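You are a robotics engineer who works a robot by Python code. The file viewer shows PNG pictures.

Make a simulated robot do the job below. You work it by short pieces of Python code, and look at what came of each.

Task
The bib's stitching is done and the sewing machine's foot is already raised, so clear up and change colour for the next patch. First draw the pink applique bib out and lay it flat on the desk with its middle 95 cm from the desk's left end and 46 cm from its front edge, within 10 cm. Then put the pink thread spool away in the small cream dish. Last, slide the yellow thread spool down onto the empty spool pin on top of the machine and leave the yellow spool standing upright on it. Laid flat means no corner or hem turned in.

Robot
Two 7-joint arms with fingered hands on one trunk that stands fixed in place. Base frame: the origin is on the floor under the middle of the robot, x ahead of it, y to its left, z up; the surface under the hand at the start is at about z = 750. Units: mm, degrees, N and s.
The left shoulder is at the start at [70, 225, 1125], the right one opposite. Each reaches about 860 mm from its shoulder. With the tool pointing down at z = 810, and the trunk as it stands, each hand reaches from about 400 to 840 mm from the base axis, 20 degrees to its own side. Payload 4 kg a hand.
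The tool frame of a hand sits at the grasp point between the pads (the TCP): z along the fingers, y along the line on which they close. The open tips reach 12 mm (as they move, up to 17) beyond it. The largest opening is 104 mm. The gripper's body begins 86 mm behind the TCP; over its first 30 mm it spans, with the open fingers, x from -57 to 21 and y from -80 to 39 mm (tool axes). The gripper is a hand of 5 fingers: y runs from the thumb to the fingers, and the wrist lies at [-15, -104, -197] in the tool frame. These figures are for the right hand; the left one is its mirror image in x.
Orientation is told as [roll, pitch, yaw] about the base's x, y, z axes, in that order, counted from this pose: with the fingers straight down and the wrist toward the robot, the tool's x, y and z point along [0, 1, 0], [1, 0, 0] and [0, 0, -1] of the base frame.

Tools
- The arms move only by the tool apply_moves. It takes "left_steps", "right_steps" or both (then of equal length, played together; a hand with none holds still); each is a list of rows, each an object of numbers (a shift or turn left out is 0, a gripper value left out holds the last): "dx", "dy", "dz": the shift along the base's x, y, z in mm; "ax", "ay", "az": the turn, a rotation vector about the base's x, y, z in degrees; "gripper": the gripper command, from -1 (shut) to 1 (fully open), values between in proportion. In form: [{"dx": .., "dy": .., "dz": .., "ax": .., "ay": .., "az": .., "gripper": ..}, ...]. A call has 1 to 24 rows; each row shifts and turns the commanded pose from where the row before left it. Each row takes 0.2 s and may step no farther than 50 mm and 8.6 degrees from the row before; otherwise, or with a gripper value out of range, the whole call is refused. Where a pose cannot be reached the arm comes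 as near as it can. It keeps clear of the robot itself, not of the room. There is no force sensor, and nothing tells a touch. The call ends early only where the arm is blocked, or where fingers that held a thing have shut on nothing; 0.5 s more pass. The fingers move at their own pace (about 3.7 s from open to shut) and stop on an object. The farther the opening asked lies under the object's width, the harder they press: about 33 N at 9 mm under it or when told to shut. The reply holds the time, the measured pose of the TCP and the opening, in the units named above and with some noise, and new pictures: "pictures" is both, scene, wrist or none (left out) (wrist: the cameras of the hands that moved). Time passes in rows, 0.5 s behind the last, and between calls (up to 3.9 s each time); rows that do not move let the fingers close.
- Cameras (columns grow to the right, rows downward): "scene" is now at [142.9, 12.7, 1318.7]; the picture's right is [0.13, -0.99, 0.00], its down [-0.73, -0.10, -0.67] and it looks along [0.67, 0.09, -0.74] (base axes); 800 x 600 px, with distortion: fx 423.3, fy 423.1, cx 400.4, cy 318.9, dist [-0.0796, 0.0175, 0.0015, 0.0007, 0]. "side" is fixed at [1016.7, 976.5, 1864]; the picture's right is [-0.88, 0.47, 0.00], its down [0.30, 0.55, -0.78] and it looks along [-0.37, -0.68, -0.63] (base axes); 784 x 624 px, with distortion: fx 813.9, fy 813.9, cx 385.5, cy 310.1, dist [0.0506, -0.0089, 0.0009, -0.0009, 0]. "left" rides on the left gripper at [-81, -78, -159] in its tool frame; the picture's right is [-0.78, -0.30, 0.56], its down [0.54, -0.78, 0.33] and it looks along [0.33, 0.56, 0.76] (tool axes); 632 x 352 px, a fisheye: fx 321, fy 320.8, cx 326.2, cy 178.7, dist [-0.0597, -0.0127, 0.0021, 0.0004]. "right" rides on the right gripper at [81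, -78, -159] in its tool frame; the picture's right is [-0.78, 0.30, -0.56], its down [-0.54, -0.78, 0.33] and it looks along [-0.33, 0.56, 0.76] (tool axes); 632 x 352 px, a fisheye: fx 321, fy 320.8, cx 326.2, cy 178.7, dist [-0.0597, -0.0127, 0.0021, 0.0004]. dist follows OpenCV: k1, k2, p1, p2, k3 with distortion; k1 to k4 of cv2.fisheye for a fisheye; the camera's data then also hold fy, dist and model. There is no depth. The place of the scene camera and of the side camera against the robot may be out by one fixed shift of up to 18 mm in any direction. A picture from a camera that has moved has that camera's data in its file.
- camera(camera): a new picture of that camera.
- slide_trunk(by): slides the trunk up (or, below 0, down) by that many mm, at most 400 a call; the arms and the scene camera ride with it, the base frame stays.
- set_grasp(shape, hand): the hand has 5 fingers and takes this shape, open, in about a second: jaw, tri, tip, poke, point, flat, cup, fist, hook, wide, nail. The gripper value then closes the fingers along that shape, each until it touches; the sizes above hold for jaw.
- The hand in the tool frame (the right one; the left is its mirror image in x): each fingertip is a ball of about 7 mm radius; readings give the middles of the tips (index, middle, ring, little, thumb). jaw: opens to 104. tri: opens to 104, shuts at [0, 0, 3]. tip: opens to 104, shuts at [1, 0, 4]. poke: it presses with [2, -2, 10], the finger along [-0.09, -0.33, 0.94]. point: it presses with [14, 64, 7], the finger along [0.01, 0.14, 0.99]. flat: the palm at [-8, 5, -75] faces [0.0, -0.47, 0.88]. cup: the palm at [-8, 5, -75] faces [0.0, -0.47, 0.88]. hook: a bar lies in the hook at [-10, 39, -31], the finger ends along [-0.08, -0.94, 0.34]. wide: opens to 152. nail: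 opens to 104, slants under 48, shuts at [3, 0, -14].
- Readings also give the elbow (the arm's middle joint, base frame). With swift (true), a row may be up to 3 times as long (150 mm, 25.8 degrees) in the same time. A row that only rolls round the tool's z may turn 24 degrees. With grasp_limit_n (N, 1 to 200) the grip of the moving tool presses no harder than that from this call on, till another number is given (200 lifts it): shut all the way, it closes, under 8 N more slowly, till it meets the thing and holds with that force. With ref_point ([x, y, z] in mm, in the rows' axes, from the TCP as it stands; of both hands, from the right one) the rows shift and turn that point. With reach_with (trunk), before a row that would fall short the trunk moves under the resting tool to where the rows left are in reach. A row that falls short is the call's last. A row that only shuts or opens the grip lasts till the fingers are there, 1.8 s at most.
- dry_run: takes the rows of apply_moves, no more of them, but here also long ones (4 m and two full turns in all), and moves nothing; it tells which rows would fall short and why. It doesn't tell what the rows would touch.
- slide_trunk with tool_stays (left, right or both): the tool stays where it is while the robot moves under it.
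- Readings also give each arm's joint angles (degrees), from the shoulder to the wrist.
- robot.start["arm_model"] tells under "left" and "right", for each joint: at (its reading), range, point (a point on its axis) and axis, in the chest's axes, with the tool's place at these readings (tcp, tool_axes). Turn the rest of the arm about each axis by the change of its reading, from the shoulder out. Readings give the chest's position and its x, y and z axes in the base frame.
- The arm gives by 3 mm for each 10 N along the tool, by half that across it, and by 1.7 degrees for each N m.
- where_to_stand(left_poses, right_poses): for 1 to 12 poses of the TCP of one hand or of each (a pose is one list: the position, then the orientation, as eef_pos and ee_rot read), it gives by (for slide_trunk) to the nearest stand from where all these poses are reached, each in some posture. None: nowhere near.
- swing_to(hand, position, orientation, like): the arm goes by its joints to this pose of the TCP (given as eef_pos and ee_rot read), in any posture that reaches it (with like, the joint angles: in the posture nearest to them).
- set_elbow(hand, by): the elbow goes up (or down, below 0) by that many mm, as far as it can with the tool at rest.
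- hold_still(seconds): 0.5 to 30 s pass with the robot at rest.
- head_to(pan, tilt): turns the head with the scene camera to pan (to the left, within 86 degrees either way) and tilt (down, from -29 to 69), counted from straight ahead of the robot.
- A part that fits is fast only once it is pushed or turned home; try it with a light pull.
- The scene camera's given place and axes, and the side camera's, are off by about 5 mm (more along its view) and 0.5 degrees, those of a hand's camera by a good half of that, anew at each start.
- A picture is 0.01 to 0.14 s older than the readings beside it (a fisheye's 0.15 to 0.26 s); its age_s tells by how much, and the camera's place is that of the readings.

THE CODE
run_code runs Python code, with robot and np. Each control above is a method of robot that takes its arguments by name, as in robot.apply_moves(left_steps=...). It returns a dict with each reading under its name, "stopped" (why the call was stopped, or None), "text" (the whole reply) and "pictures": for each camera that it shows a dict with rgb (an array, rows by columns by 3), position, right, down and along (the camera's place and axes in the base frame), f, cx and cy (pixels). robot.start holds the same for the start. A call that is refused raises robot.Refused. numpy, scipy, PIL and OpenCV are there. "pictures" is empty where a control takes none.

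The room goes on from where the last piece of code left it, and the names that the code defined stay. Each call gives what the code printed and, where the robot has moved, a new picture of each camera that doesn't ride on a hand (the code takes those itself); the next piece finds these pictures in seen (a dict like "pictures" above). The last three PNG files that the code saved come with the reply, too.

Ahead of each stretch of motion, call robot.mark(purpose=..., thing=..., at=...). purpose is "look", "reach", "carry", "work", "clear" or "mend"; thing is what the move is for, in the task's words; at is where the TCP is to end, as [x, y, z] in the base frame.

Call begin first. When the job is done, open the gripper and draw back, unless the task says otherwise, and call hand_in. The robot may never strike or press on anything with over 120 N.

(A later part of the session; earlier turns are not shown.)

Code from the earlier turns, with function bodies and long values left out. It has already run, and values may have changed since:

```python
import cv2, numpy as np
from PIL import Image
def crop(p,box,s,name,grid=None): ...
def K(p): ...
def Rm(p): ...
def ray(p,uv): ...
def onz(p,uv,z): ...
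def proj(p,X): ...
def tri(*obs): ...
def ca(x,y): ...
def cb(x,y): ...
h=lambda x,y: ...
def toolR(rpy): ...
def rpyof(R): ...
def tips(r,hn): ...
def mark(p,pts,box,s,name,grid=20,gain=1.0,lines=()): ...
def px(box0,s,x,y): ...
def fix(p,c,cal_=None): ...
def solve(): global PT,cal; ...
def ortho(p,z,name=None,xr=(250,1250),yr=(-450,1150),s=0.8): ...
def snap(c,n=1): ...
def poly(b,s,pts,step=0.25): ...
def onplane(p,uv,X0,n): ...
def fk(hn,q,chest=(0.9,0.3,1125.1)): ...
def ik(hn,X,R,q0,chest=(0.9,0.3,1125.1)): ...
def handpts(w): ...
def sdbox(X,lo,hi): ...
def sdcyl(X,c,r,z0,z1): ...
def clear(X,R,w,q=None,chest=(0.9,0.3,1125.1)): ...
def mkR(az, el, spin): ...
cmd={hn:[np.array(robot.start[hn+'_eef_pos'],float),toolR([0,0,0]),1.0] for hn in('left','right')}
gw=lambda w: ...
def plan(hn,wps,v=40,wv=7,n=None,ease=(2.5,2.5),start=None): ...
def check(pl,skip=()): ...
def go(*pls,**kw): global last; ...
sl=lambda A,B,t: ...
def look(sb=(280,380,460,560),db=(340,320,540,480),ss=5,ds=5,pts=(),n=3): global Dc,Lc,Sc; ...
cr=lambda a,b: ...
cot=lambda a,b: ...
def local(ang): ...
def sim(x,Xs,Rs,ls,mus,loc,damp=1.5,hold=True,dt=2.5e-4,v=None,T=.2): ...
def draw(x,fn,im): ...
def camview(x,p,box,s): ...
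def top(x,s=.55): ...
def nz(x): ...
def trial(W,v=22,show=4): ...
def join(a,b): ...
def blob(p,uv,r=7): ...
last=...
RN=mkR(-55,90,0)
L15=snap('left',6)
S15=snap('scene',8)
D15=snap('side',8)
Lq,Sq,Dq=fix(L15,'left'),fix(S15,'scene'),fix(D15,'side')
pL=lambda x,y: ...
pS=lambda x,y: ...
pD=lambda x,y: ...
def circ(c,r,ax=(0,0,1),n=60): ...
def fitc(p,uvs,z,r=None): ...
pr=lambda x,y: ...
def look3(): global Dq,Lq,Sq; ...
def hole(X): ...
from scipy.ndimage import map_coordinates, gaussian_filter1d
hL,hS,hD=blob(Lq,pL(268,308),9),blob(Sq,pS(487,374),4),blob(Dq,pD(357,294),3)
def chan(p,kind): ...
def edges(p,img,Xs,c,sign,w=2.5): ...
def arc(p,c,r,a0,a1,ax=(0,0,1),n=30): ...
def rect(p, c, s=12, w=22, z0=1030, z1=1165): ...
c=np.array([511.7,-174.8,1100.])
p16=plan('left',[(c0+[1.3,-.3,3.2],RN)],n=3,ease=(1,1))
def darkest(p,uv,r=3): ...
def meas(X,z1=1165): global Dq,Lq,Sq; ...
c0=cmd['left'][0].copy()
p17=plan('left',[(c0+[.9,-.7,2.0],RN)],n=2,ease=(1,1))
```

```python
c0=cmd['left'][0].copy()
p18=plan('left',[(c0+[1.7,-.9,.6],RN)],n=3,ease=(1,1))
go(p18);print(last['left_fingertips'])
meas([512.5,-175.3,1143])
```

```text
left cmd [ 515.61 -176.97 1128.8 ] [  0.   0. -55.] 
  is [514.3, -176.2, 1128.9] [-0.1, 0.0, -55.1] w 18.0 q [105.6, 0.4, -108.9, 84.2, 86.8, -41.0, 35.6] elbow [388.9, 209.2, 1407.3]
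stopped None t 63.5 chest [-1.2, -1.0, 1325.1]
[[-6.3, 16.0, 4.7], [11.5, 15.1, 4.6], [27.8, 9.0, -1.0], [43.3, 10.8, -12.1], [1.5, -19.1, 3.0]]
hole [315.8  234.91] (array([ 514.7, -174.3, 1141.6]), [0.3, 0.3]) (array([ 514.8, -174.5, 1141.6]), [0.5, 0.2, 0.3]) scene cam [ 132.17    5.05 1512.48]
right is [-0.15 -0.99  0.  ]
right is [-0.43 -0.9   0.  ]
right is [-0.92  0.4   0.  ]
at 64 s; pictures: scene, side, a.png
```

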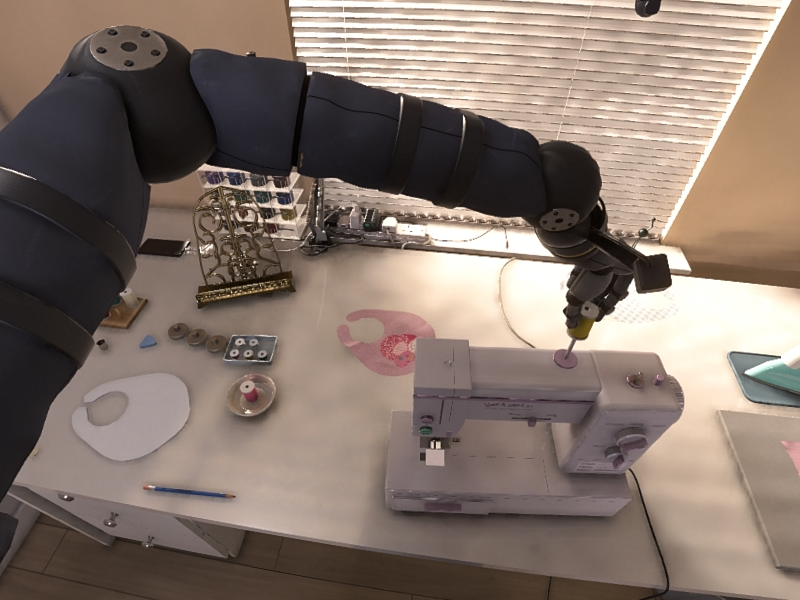

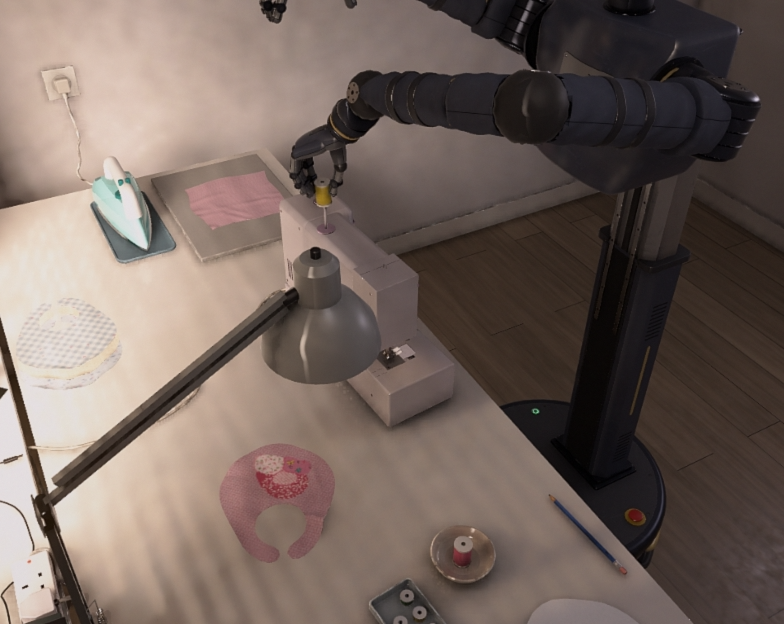

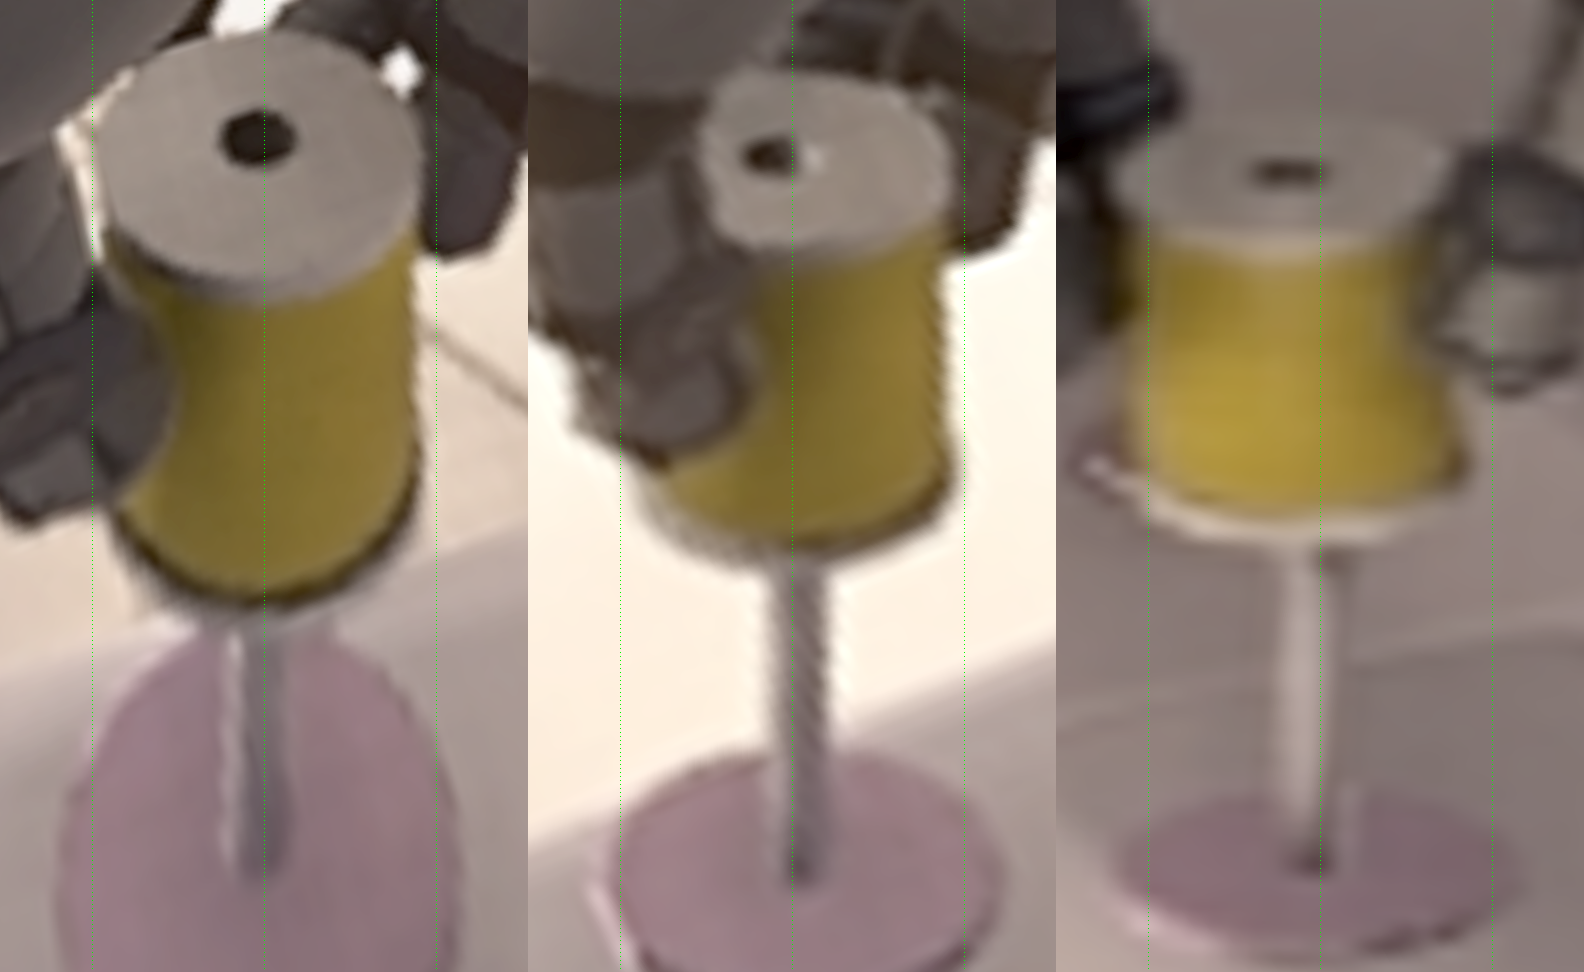

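```python
c0=cmd['left'][0].copy()
robot.mark(purpose='work',thing='yellow thread spool',at=[514,-176.5,1073.5])
p19=plan('left',[(c0+[-1.2,.3,-6],RN),(c0+[-1.5,.4,-16],RN)],n=4,ease=(1.5,1))
go(p19);print(last['left_fingertips'])
meas([512.5,-175,1126],z1=1155)
```

```text
left cmd [ 514.11 -176.57 1112.8 ] [  0.   0. -55.] 
  is [513.1, -175.9, 1113.2] [0.0, 0.0, -55.1] w 18.0 q [104.2, 0.1, -110.0, 84.5, 84.3, -39.8, 37.4] elbow [392.2, 207.3, 1397.5]
stopped None t 64.6 chest [-0.7, -1.2, 1325.1]
[[-6.3, 16.0, 4.7], [11.5, 15.1, 4.6], [27.8, 9.0, -1.0], [43.3, 10.8, -12.1], [1.5, -19.1, 3.0]]
hole [316.39 234.79] (array([ 515.1, -177.2, 1124.1]), [1.4, 1.4]) (array([ 514.9, -176.4, 1124.3]), [1.1, 1.9, 1.1]) scene cam [ 132.77    4.85 1512.48]
right is [-0.15 -0.99  0.  ]
right is [-0.43 -0.9   0.  ]
right is [-0.92  0.4   0.  ]
at 65 s; pictures: scene, side, a.png
```

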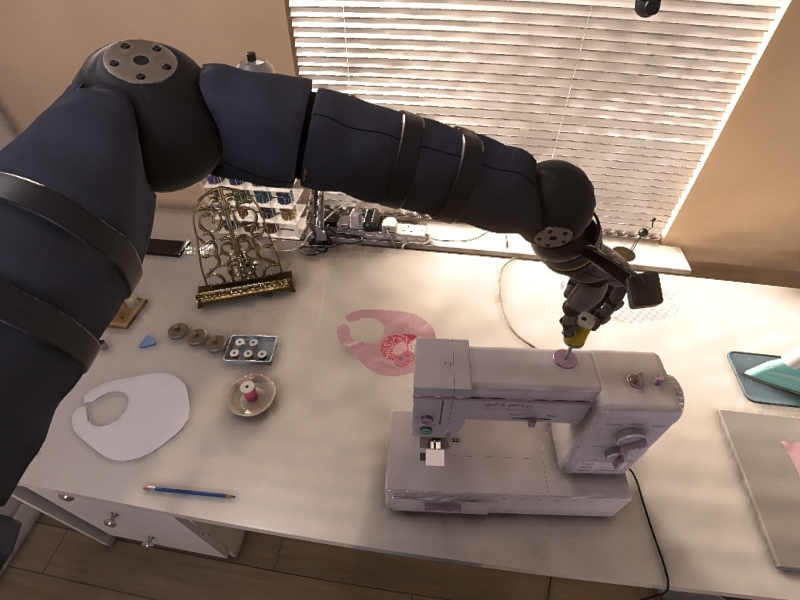

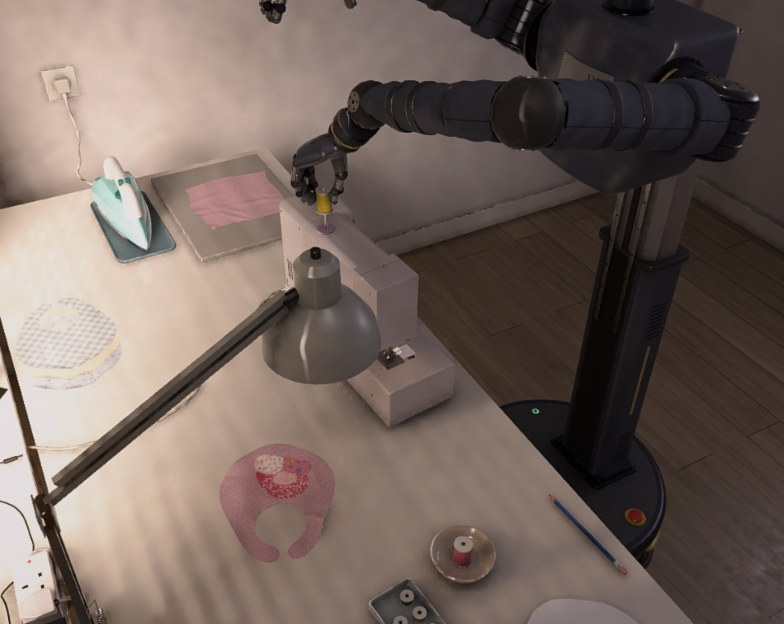

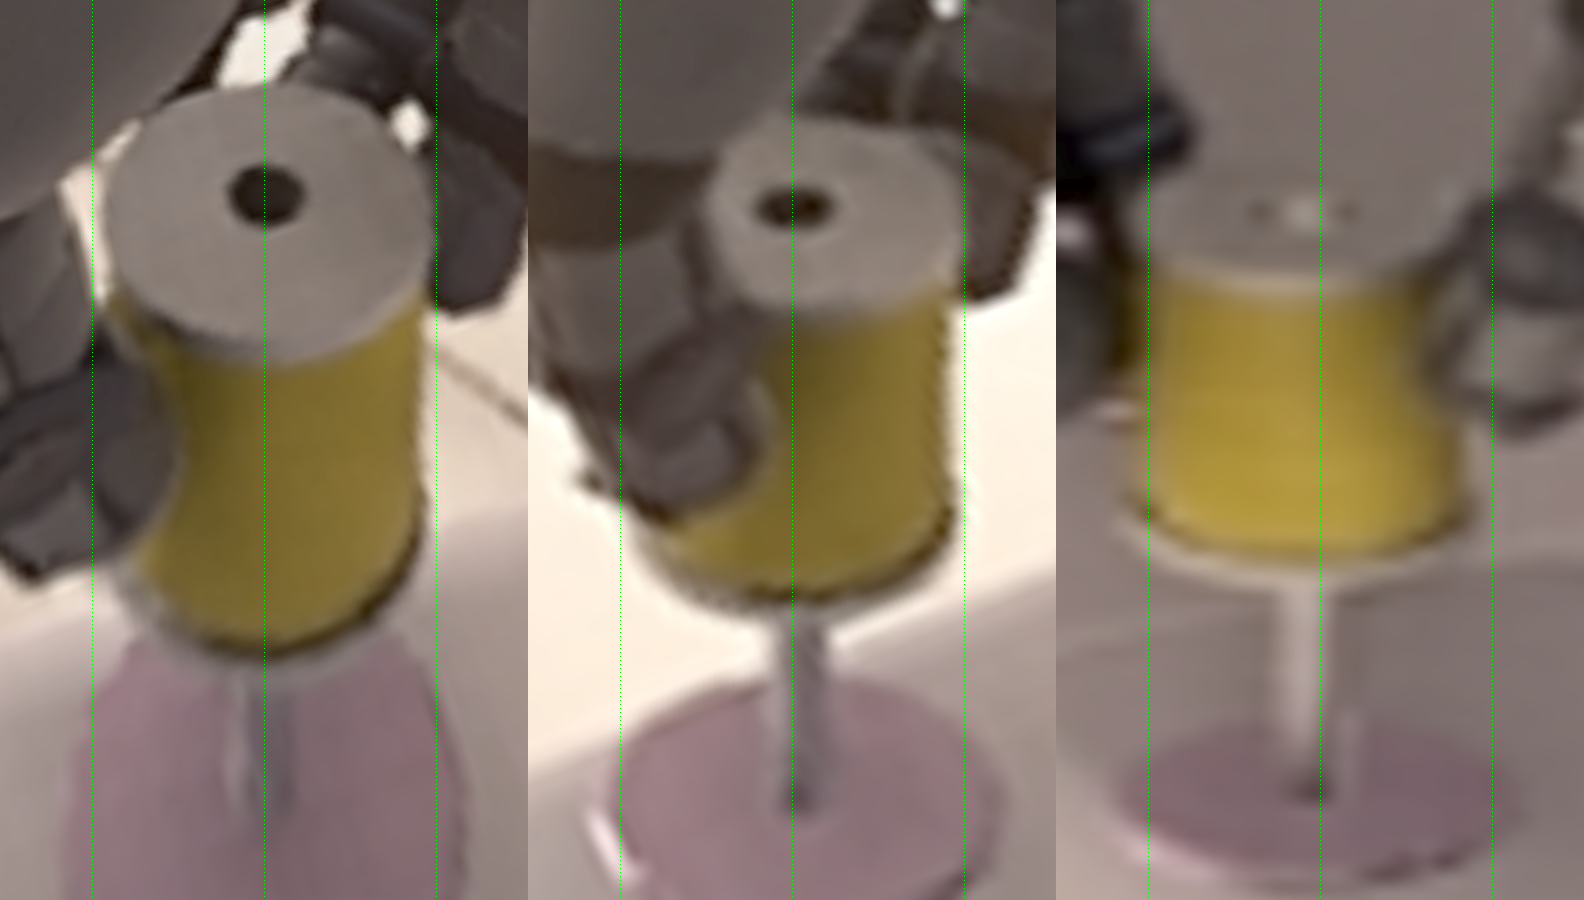

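```python
c0=cmd['left'][0].copy()
p20=plan('left',[(c0+[-.7,.2,-39.5],RN)],n=6,ease=(1.5,3.5))
go(p20);print(last['left_fingertips'])
Lq,Sq,Dq=fix(snap('left',4),'left'),fix(snap('scene',6),'scene'),fix(snap('side',6),'side')
Image.fromarray(np.hstack([rect(p,c,z0=1005,z1=1130) for p in(Lq,Sq,Dq)])).save('a.png')
```

```text
left cmd [ 513.41 -176.37 1073.3 ] [  0.   0. -55.] 
  is [513.6, -176.0, 1075.2] [0.0, -0.3, -55.1] w 18.0 q [101.1, -0.9, -113.3, 83.9, 79.3, -36.4, 40.8] elbow [393.4, 201.7, 1376.8]
stopped None t 66.1 chest [-0.8, 1.0, 1324.7]
[[-6.3, 16.0, 4.7], [11.5, 15.1, 4.6], [27.8, 9.0, -1.0], [43.3, 10.8, -12.1], [1.5, -19.1, 3.0]]
right is [-0.16 -0.99  0.  ]
right is [-0.43 -0.9   0.  ]
right is [-0.92  0.4   0.  ]
at 66 s; pictures: scene, side, a.png
```

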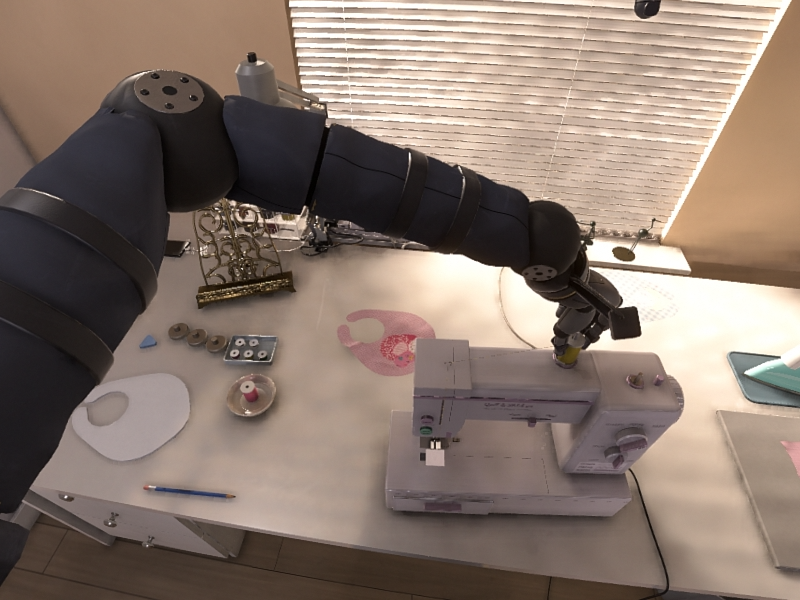

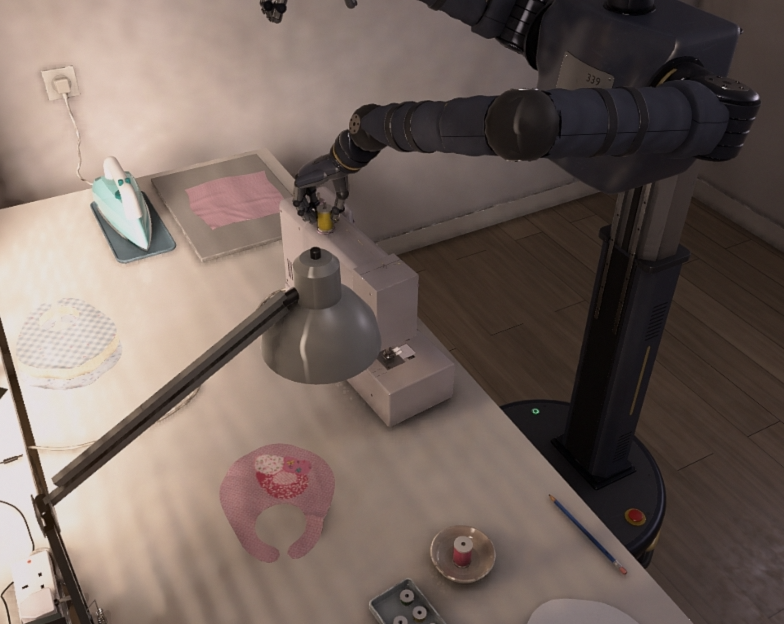

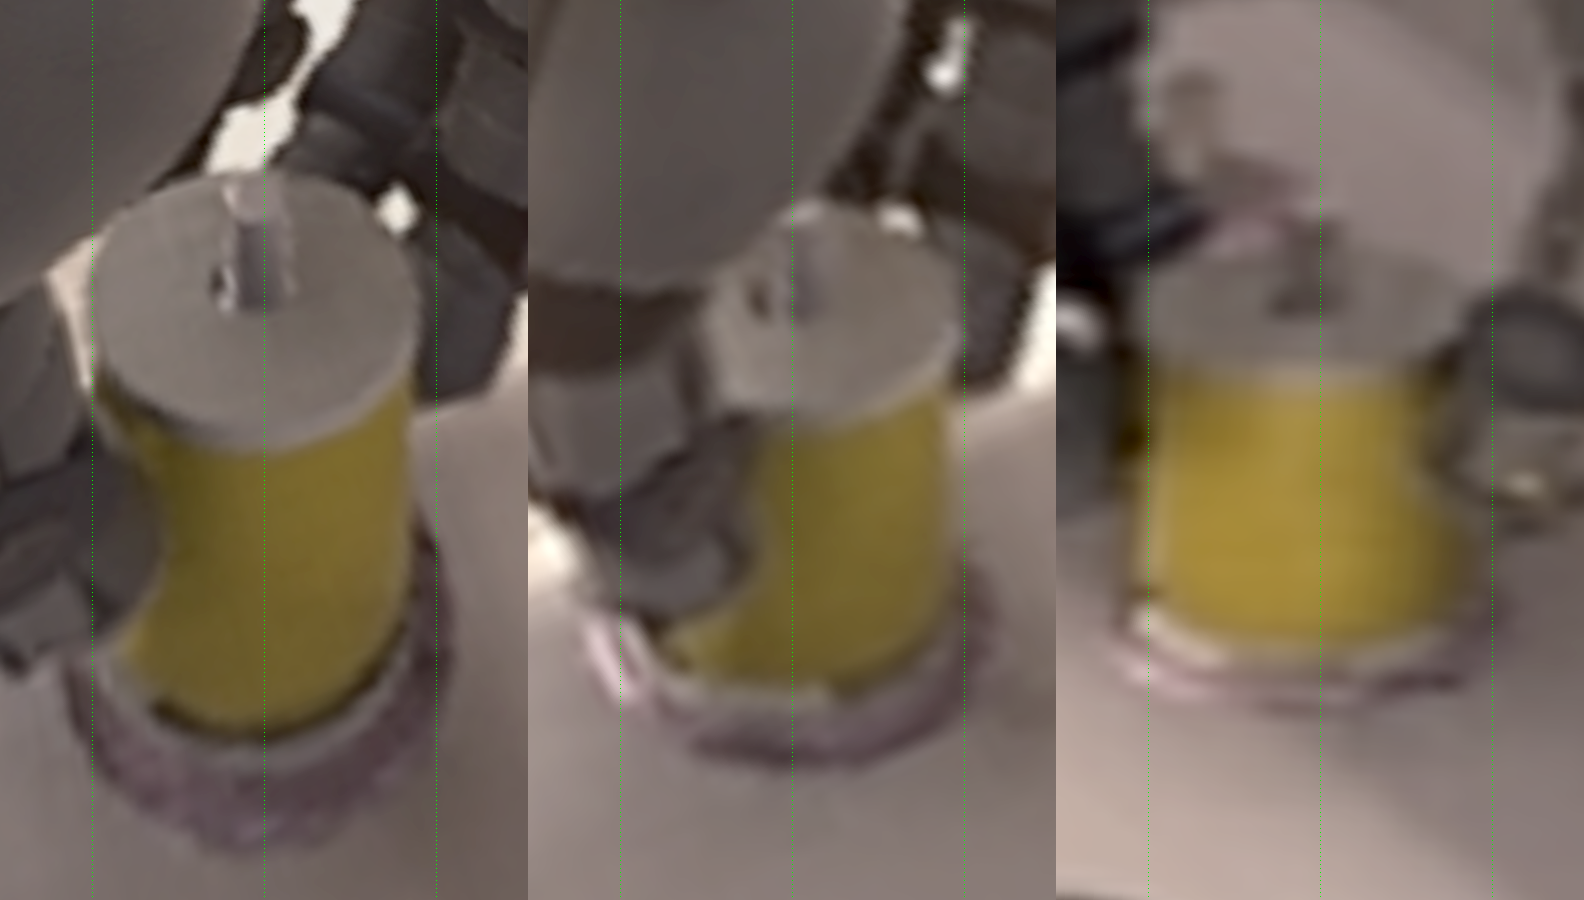

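```python
c0=cmd['left'][0].copy()
END=np.array([470,-30,1160.])
p21=plan('left',[(c0+[0,0,45],RN,gw(72)),(c0+[-6,20,72],RN,gw(85)),(END,mkR(-45,90,0),1)],v=26,start=[c0,RN,gw(50)]);check(p21)
p21['rows']=[{'gripper':gw(50)}]+p21['rows']
t=robot.dry_run(left_steps=p21['rows'])['text'];print(t)
if t.startswith('every'):
    robot.mark(purpose='clear',thing='yellow thread spool',at=END.tolist())
    go(p21)
Lq,Sq,Dq,Rq=fix(snap('left',3),'left'),fix(snap('scene',4),'scene'),fix(snap('side',4),'side'),fix(snap('right',3),'right')
Image.fromarray(np.hstack([rect(p,c,s=8,w=25,z0=1005,z1=1130) for p in(Lq,Sq,Dq)])).save('a.png')
im=ortho(Dq,751.5,'b.png',(290,950),(-80,600),1.4)
xs=np.arange(870,620,-1.);ys=np.arange(270,-20,-1.);Y,X=np.meshgrid(ys,xs)
uv=proj(Dq,np.stack([X,Y,np.full_like(X,751.5)],-1).reshape(-1,3)).reshape(*X.shape,2).astype(np.float32)
a=cv2.remap(Dq['rgb'],uv[...,0],uv[...,1],cv2.INTER_LINEAR).astype(float)
from scipy.ndimage import binary_fill_holes
m=binary_fill_holes(a[...,0]/a[...,1]>1.33);print('bib area',m.sum(),'centroid',X[m].mean(),Y[m].mean(),'from left',1060-Y[m].mean(),'from front',X[m].mean()-305)
```

```text
11 rows; max 28.1 1.9 {'bed': (221, 0), 'head': (17, 0), 'desk': (312, 0), 'pink': (503, 11), 'yel': (447, 11), 'dish': (498, 11), 'lamp': (279, 11), 'stand': (510, 11)}
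every row is in reach
left fingertips at the last pose, as now bent (base frame): [[477.0, -45.0, 1156.0], [488.0, -32.0, 1156.0], [496.0, -16.0, 1160.0], [508.0, -7.0, 1172.0], [456.0, -14.0, 1157.0]]
left cmd [ 470.  -30. 1160.] [  0.   0. -45.] 
  is [470.1, -29.1, 1159.2] [-0.1, -0.3, -45.0] w 98.9 q [116.7, 24.4, -113.5, 115.1, 75.8, -43.6, 56.0] elbow [348.9, 345.9, 1455.9]
stopped None t 70.0 chest [-0.0, 0.6, 1324.5]
right is [-0.68 -0.73  0.  ]
right is [-0.43 -0.9   0.  ]
right is [-0.92  0.4   0.  ]
bib area 29140 centroid 749.2998627316404 107.02439945092657 from left 952.9756005490734 from front 444.29986273164036
at 70 s; pictures: scene, side, a.png, b.png
```

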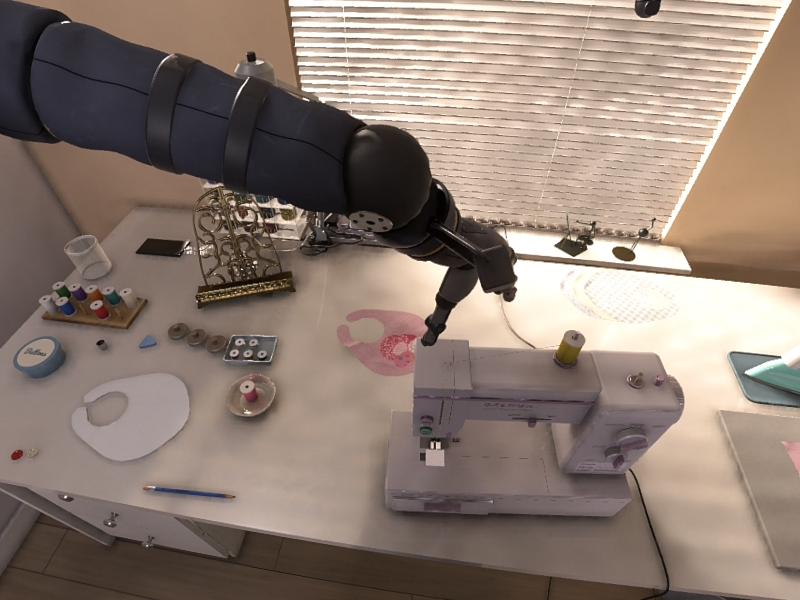

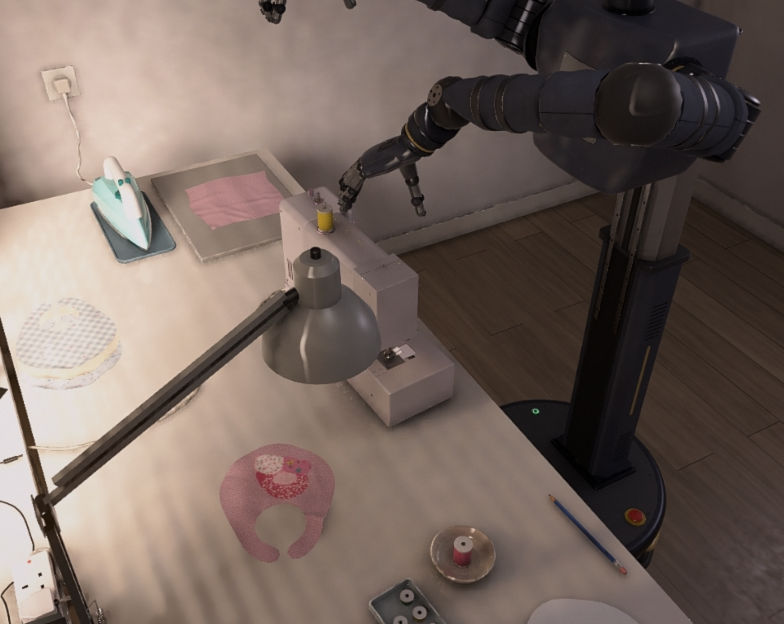

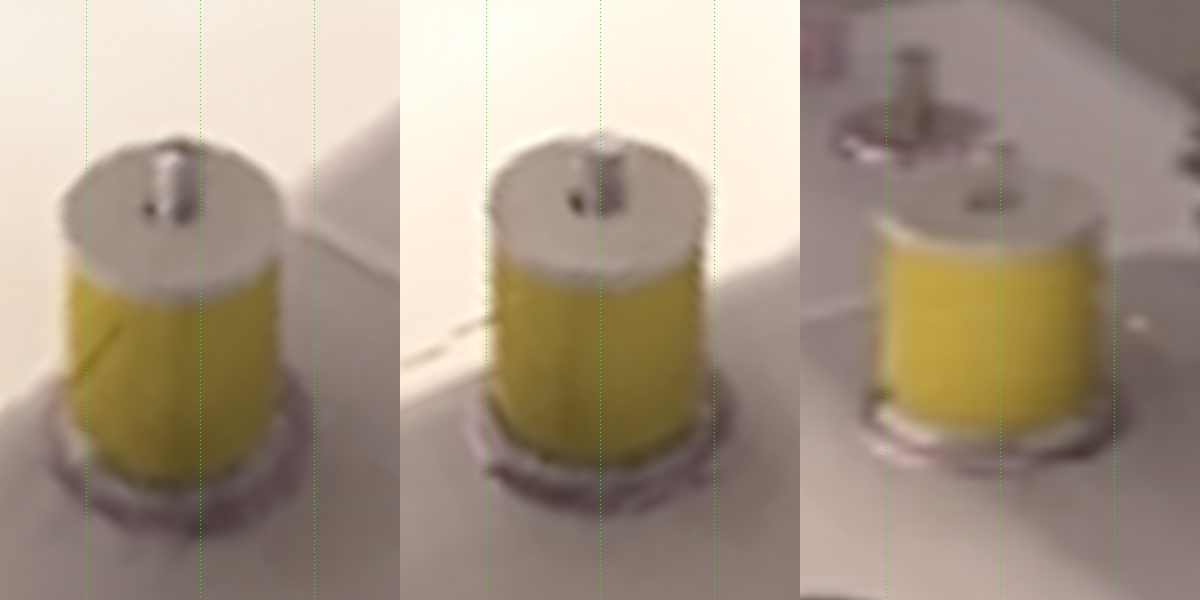

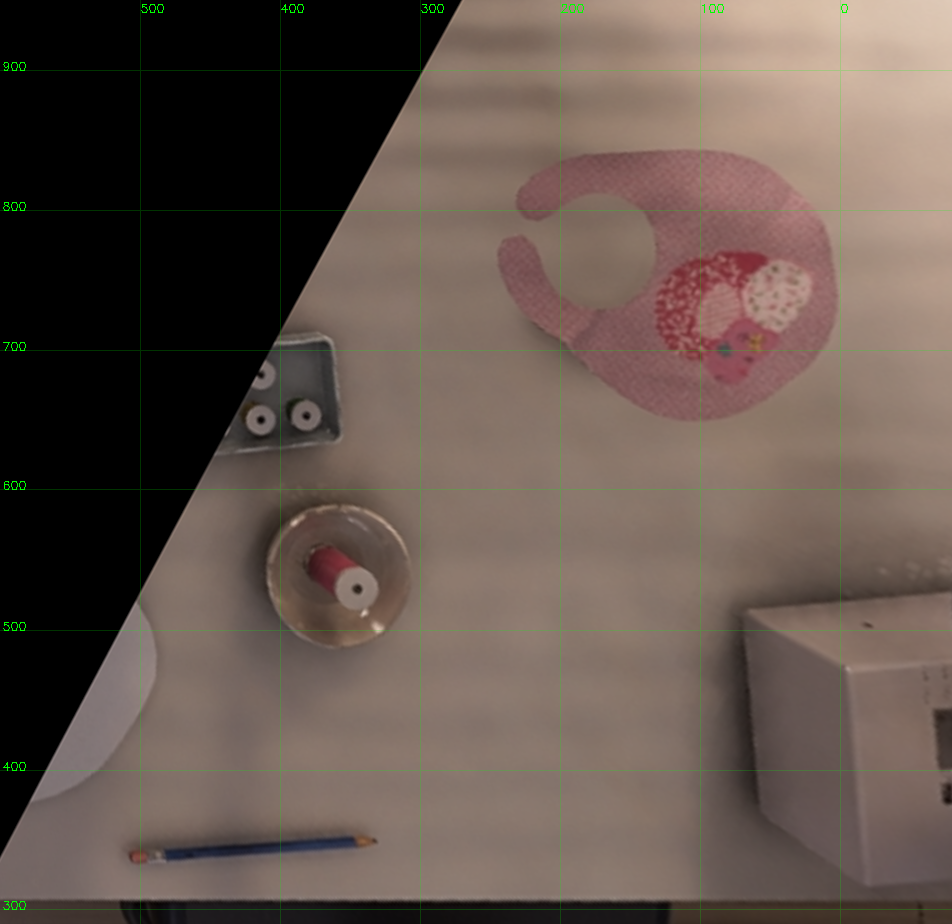

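Request:
hand_in()

```text
Handed in.
```

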